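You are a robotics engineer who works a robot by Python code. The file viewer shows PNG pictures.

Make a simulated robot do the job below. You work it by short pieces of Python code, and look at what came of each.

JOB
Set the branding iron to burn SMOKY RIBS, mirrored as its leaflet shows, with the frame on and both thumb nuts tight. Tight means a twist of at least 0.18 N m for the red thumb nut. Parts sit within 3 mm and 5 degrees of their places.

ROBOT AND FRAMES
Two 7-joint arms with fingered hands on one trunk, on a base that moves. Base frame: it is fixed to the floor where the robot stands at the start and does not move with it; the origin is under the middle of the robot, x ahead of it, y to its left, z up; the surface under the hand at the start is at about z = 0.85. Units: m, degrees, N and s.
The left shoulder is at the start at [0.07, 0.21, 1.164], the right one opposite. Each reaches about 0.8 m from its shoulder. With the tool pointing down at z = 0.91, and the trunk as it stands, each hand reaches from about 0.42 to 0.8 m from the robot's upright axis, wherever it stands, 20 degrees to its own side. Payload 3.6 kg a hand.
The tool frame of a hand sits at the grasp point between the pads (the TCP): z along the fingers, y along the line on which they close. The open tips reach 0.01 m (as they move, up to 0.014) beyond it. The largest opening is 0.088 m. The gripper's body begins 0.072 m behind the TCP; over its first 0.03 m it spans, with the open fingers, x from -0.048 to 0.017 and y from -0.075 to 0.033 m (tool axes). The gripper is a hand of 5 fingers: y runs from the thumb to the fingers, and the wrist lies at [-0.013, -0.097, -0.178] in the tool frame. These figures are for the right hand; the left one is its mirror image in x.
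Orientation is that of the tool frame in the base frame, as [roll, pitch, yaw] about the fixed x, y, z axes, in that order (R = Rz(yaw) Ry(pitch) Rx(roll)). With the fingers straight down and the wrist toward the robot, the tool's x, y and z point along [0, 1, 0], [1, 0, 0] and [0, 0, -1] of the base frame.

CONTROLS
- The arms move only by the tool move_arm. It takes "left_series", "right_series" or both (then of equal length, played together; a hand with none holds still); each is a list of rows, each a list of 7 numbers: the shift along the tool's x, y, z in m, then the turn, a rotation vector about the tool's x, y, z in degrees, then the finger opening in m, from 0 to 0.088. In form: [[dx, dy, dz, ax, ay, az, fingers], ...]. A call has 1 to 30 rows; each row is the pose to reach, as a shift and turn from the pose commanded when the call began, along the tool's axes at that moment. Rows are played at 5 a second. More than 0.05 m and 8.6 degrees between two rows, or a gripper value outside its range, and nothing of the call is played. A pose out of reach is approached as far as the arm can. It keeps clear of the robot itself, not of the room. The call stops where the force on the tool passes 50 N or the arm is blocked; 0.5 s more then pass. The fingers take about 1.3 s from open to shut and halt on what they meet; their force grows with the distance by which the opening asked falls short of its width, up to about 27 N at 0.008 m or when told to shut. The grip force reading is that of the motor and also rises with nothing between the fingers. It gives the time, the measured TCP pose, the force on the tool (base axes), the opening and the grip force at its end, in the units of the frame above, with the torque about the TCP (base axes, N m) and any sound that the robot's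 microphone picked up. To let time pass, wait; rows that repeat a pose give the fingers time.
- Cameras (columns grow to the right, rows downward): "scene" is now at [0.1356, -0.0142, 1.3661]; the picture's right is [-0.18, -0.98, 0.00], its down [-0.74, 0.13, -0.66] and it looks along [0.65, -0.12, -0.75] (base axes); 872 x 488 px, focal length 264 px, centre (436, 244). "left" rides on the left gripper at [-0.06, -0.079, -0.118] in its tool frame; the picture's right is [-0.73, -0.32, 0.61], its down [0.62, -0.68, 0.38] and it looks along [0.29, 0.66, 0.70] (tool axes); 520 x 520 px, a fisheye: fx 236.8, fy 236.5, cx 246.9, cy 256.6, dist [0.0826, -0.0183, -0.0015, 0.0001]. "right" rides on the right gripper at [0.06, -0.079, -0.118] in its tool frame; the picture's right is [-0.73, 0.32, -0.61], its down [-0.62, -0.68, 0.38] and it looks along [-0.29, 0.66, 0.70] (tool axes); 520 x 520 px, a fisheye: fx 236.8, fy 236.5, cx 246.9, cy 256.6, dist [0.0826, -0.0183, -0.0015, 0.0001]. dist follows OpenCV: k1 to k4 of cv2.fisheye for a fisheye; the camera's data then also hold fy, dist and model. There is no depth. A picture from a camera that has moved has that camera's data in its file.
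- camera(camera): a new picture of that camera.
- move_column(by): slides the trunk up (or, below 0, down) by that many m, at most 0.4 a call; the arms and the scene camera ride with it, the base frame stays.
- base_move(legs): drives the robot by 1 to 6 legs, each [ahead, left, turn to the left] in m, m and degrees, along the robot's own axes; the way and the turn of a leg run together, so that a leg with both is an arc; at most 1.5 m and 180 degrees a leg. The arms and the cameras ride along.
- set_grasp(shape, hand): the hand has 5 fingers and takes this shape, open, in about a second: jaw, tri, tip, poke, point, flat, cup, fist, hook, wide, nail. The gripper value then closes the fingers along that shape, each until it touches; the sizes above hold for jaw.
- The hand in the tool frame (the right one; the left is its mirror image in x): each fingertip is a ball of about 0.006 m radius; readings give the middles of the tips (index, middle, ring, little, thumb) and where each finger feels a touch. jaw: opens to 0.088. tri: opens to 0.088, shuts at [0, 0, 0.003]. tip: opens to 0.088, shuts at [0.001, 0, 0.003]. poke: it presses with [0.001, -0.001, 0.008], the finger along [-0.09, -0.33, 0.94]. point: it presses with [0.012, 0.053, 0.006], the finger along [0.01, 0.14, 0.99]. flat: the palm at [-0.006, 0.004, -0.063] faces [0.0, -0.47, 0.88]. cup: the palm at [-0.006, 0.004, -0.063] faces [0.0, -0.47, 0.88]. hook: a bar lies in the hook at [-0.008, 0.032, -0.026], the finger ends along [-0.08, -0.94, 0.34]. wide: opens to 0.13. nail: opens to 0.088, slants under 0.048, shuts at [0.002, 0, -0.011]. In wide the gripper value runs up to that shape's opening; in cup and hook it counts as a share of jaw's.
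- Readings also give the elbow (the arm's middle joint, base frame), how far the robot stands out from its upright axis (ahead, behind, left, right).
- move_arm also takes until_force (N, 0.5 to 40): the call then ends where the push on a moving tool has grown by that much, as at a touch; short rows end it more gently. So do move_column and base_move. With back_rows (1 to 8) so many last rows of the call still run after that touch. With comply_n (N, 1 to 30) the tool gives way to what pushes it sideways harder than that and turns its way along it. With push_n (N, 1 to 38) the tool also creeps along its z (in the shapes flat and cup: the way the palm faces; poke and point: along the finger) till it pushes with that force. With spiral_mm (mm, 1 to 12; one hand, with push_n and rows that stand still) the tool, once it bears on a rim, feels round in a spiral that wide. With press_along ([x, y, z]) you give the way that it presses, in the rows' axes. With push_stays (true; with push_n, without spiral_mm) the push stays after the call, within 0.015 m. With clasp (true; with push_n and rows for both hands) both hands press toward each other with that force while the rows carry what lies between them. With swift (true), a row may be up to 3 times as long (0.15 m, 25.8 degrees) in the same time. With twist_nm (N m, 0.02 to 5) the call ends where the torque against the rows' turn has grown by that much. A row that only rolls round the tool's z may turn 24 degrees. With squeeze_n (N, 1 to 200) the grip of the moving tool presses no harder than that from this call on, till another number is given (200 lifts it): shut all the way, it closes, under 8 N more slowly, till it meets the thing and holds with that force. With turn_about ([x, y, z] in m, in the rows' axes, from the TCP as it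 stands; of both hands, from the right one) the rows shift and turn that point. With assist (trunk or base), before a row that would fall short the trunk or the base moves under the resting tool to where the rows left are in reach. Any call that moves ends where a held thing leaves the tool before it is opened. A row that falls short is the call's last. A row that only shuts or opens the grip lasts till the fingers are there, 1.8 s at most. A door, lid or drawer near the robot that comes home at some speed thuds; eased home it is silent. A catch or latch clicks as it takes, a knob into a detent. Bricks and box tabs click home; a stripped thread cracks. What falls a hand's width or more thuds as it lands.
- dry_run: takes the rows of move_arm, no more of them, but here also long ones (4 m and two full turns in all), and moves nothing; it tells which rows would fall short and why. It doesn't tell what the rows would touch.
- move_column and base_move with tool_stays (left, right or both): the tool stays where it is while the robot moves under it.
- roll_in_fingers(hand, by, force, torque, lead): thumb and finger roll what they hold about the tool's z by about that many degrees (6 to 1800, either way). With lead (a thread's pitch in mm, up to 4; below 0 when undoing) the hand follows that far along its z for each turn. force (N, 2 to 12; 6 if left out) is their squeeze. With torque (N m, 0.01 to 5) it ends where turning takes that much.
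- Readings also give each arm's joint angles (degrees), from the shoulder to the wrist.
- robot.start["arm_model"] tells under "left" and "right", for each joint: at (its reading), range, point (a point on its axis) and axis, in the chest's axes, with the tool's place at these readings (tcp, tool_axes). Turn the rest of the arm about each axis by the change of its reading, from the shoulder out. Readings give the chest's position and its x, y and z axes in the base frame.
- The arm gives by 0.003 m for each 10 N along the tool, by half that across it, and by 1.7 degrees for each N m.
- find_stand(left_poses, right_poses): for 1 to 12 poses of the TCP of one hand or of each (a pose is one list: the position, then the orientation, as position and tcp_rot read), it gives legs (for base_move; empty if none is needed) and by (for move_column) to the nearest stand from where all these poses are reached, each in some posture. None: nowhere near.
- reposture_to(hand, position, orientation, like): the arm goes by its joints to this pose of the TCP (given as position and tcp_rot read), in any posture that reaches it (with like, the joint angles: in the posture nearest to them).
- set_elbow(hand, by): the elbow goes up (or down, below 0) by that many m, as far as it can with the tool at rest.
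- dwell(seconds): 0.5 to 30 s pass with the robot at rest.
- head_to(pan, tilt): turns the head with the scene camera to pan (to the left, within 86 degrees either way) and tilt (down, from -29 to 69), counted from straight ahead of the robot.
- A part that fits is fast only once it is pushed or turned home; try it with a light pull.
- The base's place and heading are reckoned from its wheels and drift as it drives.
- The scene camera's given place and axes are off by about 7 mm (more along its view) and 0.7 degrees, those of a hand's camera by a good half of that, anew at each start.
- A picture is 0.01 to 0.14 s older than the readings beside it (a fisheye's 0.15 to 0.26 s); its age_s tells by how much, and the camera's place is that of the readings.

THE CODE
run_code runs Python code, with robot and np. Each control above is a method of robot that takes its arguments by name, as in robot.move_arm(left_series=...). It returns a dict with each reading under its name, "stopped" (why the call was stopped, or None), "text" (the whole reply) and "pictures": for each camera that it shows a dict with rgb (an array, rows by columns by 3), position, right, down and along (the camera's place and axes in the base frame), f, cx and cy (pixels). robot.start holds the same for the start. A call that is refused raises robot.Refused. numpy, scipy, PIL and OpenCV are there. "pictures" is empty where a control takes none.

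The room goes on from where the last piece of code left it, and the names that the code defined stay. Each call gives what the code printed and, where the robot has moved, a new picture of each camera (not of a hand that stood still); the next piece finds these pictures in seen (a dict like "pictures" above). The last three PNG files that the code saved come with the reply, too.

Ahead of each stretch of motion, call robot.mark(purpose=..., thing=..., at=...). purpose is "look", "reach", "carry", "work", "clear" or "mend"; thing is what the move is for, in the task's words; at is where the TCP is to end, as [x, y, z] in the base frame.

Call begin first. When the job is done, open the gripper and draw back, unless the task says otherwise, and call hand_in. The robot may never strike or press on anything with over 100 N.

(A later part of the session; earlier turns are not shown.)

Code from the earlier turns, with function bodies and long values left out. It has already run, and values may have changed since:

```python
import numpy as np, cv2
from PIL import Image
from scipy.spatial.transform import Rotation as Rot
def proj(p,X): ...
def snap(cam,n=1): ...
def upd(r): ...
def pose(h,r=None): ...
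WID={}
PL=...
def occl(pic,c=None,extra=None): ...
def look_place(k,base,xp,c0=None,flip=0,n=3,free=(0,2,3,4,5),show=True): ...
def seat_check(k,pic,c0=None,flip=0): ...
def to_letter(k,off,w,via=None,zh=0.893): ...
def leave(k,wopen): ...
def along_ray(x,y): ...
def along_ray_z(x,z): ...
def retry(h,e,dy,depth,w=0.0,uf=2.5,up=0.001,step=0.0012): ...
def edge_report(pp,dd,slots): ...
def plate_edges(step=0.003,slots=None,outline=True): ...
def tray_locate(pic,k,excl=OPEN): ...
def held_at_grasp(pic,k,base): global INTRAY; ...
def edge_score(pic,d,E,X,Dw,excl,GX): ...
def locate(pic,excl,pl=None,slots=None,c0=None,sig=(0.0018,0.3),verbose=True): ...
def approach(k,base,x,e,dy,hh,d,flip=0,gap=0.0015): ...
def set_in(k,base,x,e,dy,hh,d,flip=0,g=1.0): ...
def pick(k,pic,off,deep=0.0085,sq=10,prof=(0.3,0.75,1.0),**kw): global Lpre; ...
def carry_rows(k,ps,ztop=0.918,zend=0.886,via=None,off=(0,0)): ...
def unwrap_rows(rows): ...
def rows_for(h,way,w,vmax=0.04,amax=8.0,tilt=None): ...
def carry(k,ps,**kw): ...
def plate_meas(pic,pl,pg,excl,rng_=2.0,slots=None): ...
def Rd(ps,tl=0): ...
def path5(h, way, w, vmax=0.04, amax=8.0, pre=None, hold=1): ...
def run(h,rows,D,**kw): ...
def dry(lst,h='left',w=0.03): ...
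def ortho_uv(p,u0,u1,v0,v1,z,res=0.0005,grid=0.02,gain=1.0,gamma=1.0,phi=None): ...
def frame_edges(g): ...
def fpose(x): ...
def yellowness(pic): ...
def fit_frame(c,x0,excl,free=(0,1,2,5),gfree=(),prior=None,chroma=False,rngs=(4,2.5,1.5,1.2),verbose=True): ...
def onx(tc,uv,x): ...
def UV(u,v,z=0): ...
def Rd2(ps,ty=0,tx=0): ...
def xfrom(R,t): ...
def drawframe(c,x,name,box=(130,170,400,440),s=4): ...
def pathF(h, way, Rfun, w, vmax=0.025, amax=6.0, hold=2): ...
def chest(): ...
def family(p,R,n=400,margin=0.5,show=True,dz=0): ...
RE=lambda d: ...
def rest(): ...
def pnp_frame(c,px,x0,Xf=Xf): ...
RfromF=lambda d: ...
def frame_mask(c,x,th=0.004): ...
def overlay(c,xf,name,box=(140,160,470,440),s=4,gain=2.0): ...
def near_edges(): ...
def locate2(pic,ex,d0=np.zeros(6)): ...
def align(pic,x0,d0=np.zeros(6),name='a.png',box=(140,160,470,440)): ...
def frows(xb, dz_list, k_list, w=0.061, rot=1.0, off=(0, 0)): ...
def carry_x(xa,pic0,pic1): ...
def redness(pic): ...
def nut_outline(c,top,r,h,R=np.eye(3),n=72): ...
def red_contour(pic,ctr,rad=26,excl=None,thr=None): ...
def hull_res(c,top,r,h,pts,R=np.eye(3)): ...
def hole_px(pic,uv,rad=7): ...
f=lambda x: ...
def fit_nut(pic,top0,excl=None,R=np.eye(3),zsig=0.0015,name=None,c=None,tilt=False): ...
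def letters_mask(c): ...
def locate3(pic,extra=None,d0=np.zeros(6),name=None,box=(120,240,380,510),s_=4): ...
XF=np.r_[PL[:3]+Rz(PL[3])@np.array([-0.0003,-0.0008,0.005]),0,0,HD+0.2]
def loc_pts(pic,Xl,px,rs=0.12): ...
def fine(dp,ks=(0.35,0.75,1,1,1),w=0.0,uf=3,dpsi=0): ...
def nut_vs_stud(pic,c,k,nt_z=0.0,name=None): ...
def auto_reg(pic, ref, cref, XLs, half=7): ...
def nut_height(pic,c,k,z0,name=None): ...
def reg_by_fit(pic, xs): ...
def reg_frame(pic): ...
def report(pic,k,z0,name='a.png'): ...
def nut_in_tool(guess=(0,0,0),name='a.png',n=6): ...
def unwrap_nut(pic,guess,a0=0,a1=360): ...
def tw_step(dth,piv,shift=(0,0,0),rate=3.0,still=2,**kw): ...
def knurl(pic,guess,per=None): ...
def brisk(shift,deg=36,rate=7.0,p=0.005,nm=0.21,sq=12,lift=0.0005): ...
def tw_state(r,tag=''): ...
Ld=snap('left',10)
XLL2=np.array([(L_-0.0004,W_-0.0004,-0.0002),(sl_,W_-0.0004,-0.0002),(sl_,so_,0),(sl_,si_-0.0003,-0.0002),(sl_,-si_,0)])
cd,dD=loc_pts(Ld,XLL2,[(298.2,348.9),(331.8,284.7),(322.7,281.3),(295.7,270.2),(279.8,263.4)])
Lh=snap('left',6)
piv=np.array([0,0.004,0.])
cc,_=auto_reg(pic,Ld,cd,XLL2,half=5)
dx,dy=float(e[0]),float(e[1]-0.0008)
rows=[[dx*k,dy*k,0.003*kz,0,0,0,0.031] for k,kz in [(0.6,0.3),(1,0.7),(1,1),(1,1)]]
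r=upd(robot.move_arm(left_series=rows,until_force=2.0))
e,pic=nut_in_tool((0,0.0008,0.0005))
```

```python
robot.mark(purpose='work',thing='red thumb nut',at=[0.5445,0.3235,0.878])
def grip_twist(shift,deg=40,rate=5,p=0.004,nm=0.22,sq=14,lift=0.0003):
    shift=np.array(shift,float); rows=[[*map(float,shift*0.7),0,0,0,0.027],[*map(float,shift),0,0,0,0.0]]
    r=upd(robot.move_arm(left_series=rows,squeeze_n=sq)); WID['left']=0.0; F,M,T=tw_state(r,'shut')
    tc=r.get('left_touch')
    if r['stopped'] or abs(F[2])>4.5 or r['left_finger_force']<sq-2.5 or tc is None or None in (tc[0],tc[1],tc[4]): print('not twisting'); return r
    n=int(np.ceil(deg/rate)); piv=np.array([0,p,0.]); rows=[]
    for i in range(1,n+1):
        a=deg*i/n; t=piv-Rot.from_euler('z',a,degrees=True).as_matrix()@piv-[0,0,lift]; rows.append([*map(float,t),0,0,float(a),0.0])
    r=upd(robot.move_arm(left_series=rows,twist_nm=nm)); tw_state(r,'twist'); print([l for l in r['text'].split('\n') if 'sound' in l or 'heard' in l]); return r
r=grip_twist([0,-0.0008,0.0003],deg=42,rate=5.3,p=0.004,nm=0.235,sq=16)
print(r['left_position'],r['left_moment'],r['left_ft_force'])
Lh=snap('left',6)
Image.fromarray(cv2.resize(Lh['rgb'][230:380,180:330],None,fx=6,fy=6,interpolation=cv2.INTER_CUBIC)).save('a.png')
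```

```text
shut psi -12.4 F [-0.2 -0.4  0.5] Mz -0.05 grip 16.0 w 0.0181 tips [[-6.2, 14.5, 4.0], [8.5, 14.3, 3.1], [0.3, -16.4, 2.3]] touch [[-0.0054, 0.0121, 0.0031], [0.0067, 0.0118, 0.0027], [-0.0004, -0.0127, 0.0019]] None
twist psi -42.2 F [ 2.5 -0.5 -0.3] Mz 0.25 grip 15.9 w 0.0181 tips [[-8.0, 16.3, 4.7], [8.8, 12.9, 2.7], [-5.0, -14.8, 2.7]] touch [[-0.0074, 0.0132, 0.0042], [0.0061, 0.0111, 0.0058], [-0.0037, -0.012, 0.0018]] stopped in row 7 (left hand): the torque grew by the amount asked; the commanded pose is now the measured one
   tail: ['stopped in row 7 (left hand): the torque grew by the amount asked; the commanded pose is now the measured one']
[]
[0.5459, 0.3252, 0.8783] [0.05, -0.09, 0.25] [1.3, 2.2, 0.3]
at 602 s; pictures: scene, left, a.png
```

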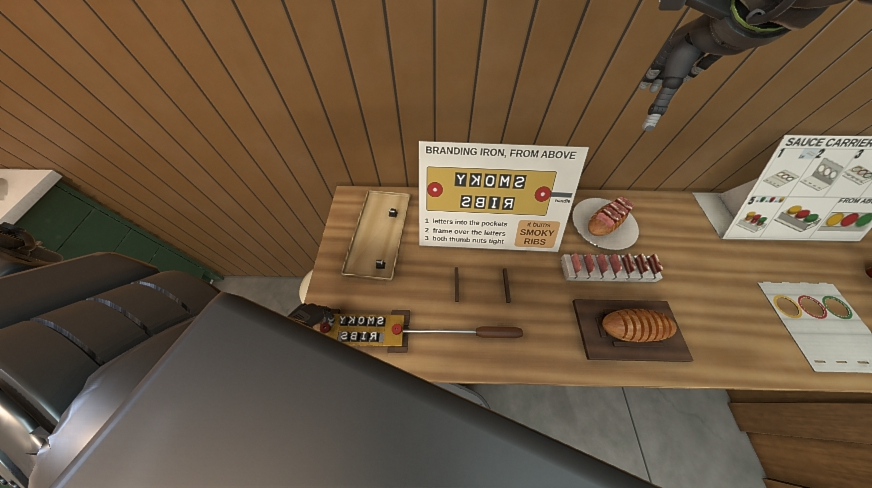

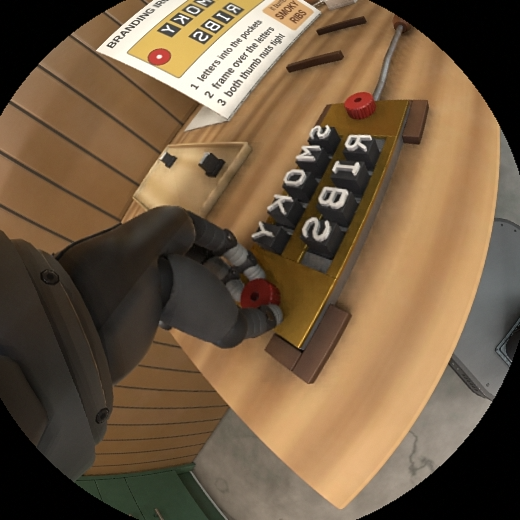

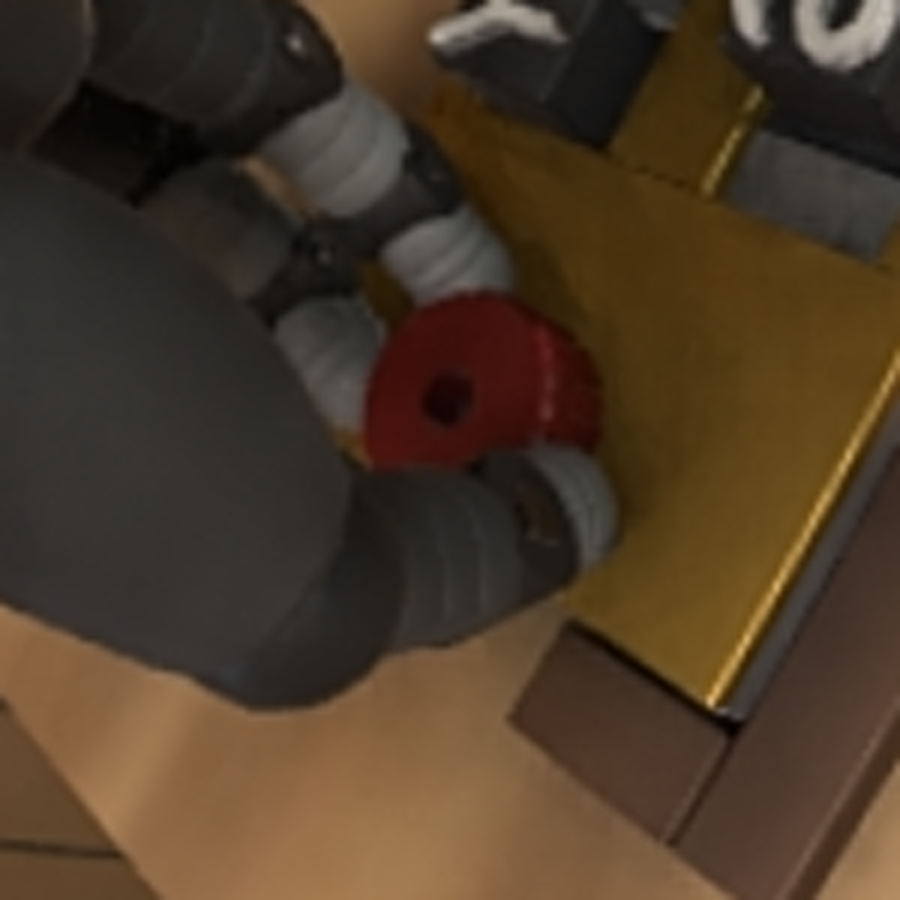

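```python
p0,R0=pose('left')
way=[(0,0,0,0.028),(0,0,0.001,0.036),(0,0,0.006,0.038),(0,0,0.016,0.040),(0,0,0.032,0.05),(-0.003,0.003,0.052,0.062),(-0.009,0.009,0.073,0.075),(-0.017,0.017,0.092,0.088),(-0.025,0.025,0.107,0.088),(-0.030,0.030,0.116,0.088),(-0.032,0.032,0.12,0.088)]
rows=[[*map(float,R0.T@np.array(w[:3])),0,0,0,w[3]] for w in way]
print(robot.dry_run(left_series=rows)['text'][:400])
robot.mark(purpose='clear',thing='red thumb nut',at=[float(x) for x in p0+np.array(way[-1][:3])])
r=upd(robot.move_arm(left_series=rows,squeeze_n=200)); print(r['stopped'],r['left_position'],r['left_tcp_rot'],r['left_width'],r['left_ft_force'],[l for l in r['text'].split('\n') if 'sound' in l or 'heard' in l])
Lz=snap('left',8); Sz=snap('scene',8)
Image.fromarray(cv2.resize(Sz['rgb'][130:390,290:620],None,fx=4,fy=4,interpolation=cv2.INTER_CUBIC)).save('a.png')
Image.fromarray(cv2.resize(Lz['rgb'][120:420,220:520],None,fx=4,fy=4,interpolation=cv2.INTER_CUBIC)).save('b.png')
```

```text
every row is in reach
left fingertips at the last pose, as now bent (base frame): [[0.52, 0.341, 0.995], [0.529, 0.355, 0.996], [0.524, 0.376, 1.054], [0.53, 0.384, 1.058], [0.499, 0.364, 0.996]]
None [0.5145, 0.357, 0.9981] [179.7, 0.1, 47.2] 0.0879 [0.6, 0.2, 0.0] []
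at 606 s; pictures: scene, left, a.png, b.png
```

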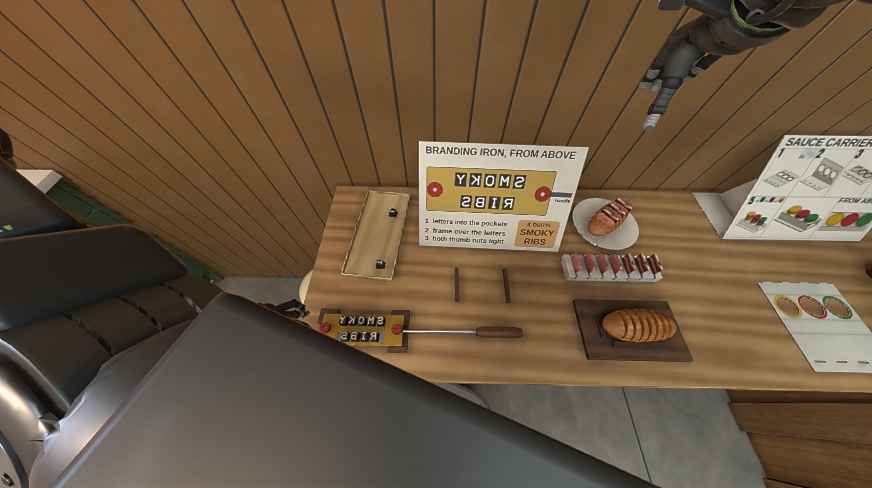

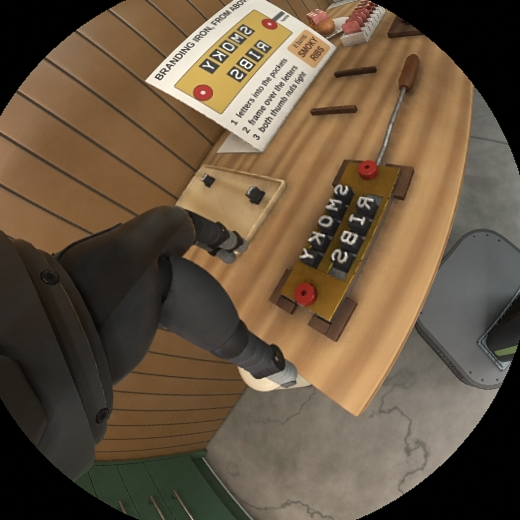

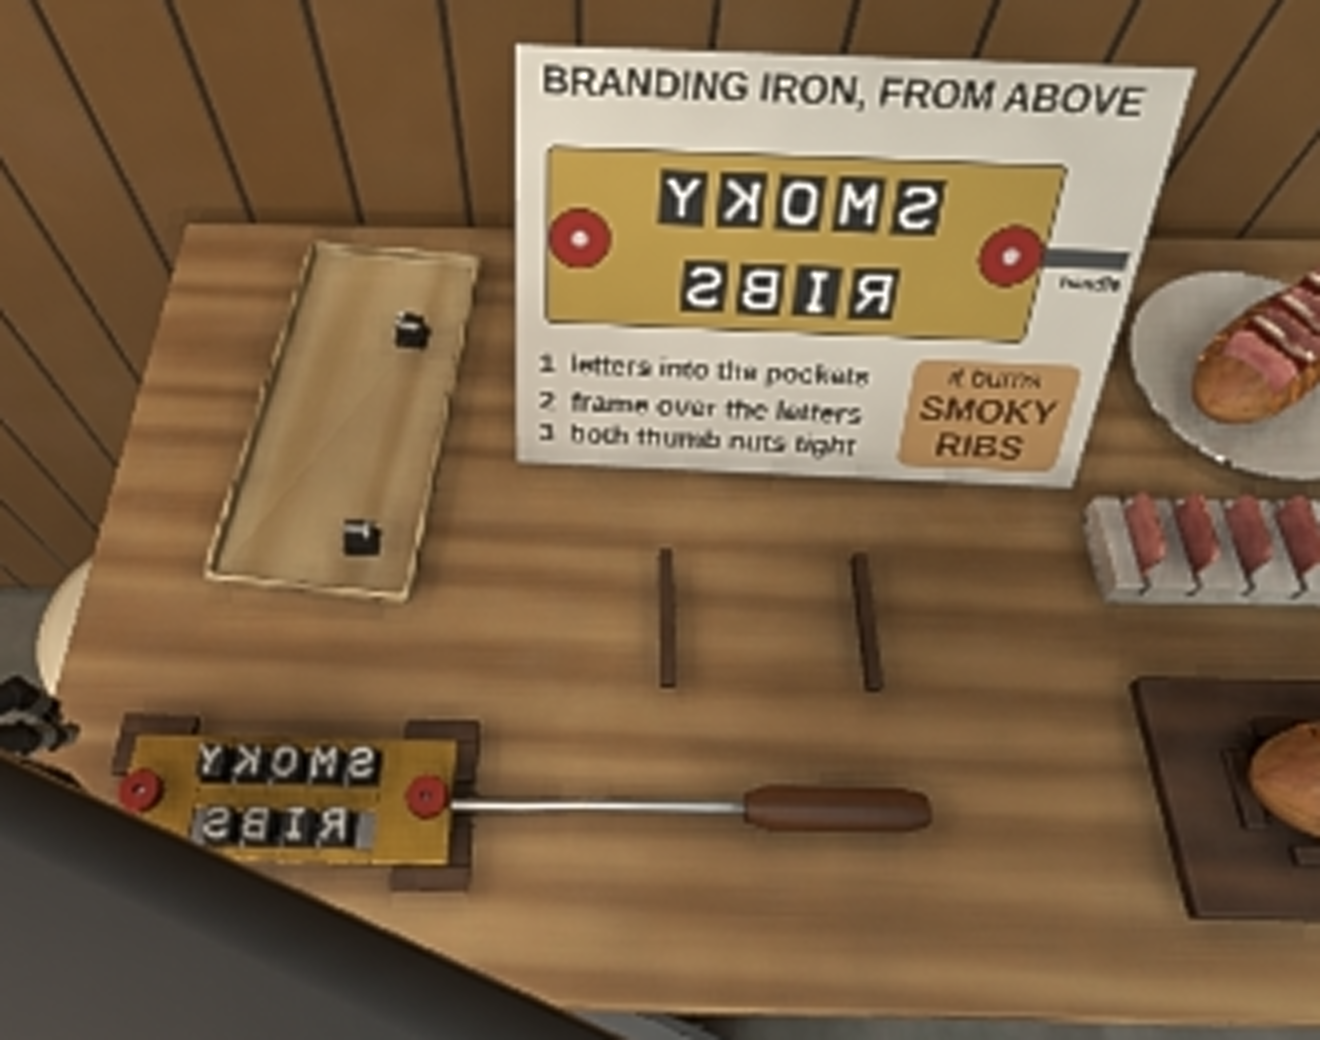

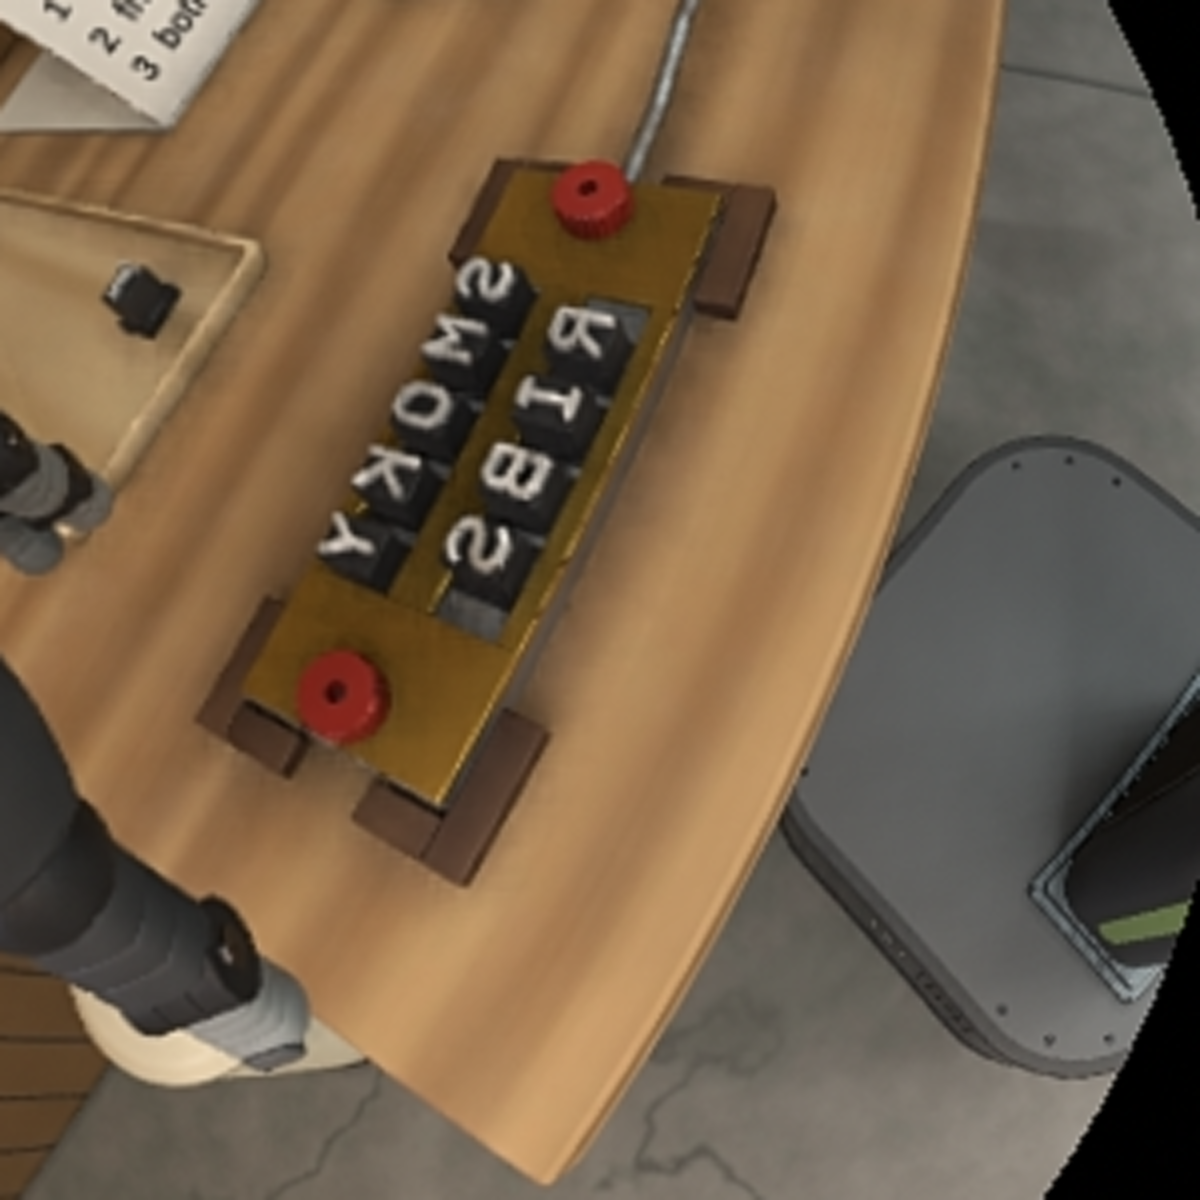

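```python
cc,_=auto_reg(Lz,Ld,cd,XLL2,half=6)
for k in 'LR':
    try: nut_height(Lz,cc,k,0.8775)
    except Exception as ex: print(k,ex)
a=np.radians(PL[3]); ex_=np.array([np.cos(a),np.sin(a),0]); ey_=np.array([-np.sin(a),np.cos(a),0])
out=[]
for cam_,z in [(cc,0.8815),(cc,XF[2])]:
    U,V=np.meshgrid(np.arange(0.115,-0.115,-0.0002),np.arange(0.05,-0.05,-0.0002))
    X=np.array([PL[0],PL[1],z])+U[...,None]*ey_+V[...,None]*ex_
    uv=proj(cam_,X).astype(np.float32); im=cv2.remap(np.clip(cam_['rgb'],0,255).astype(np.uint8),uv[...,0],uv[...,1],cv2.INTER_CUBIC)
    for u in np.arange(-0.11,0.111,0.01): 
        x=int((0.115-u)/0.0002); cv2.line(im,(x,0),(x,8 if abs(u)>1e-6 else 30),(0,255,255),1)
    cv2.line(im,(0,250),(1150,250),(0,255,0),1); out.append(im)
Image.fromarray(np.vstack(out)).save('a.png')
```

```text
tracked [0, 1, 2, 3, 4]
d [ 1.3 -1.2 -6.6] [-0.01 -0.   -0.4 ] res px [ 0.8 -0.5 -1.3  2.4  0.2 -1.   0.2 -0.5  0.2 -0.5]
nut top [0.5449 0.3235 0.8751] tilt [ 0. -0.] n 72 med res 0.11
on the stud axis: top z 0.8765 (res px [ 0.  -0.1]); over the frame 10.2 mm
nut top [0.4987 0.1526 0.8767] tilt [0. 0.] n 72 med res 0.13
on the stud axis: top z 0.8778 (res px [ 2.2 -0.8]); over the frame 11.6 mm
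at 606 s; pictures: a.png
```

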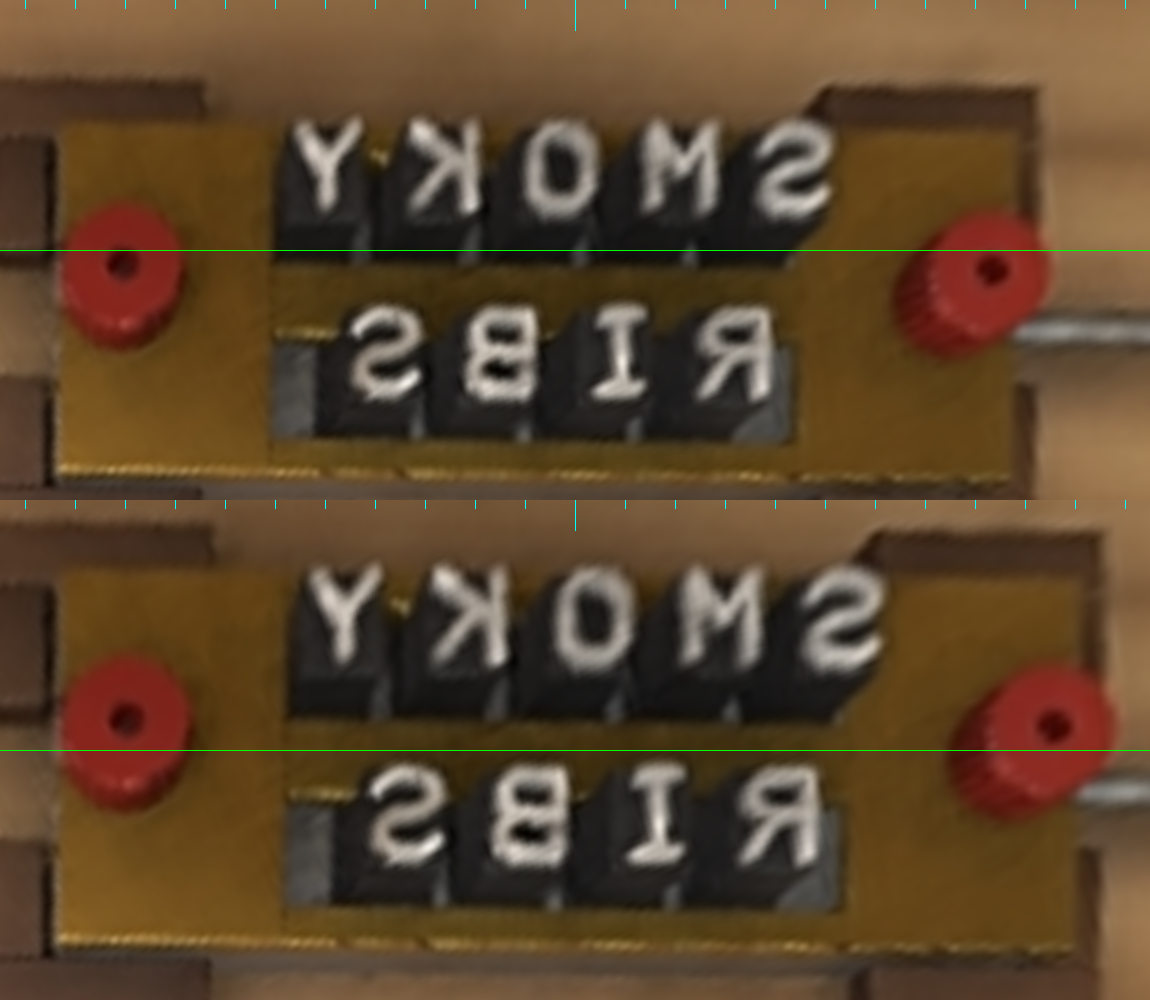

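Request:
hand_in()

```text
Handed in.
```

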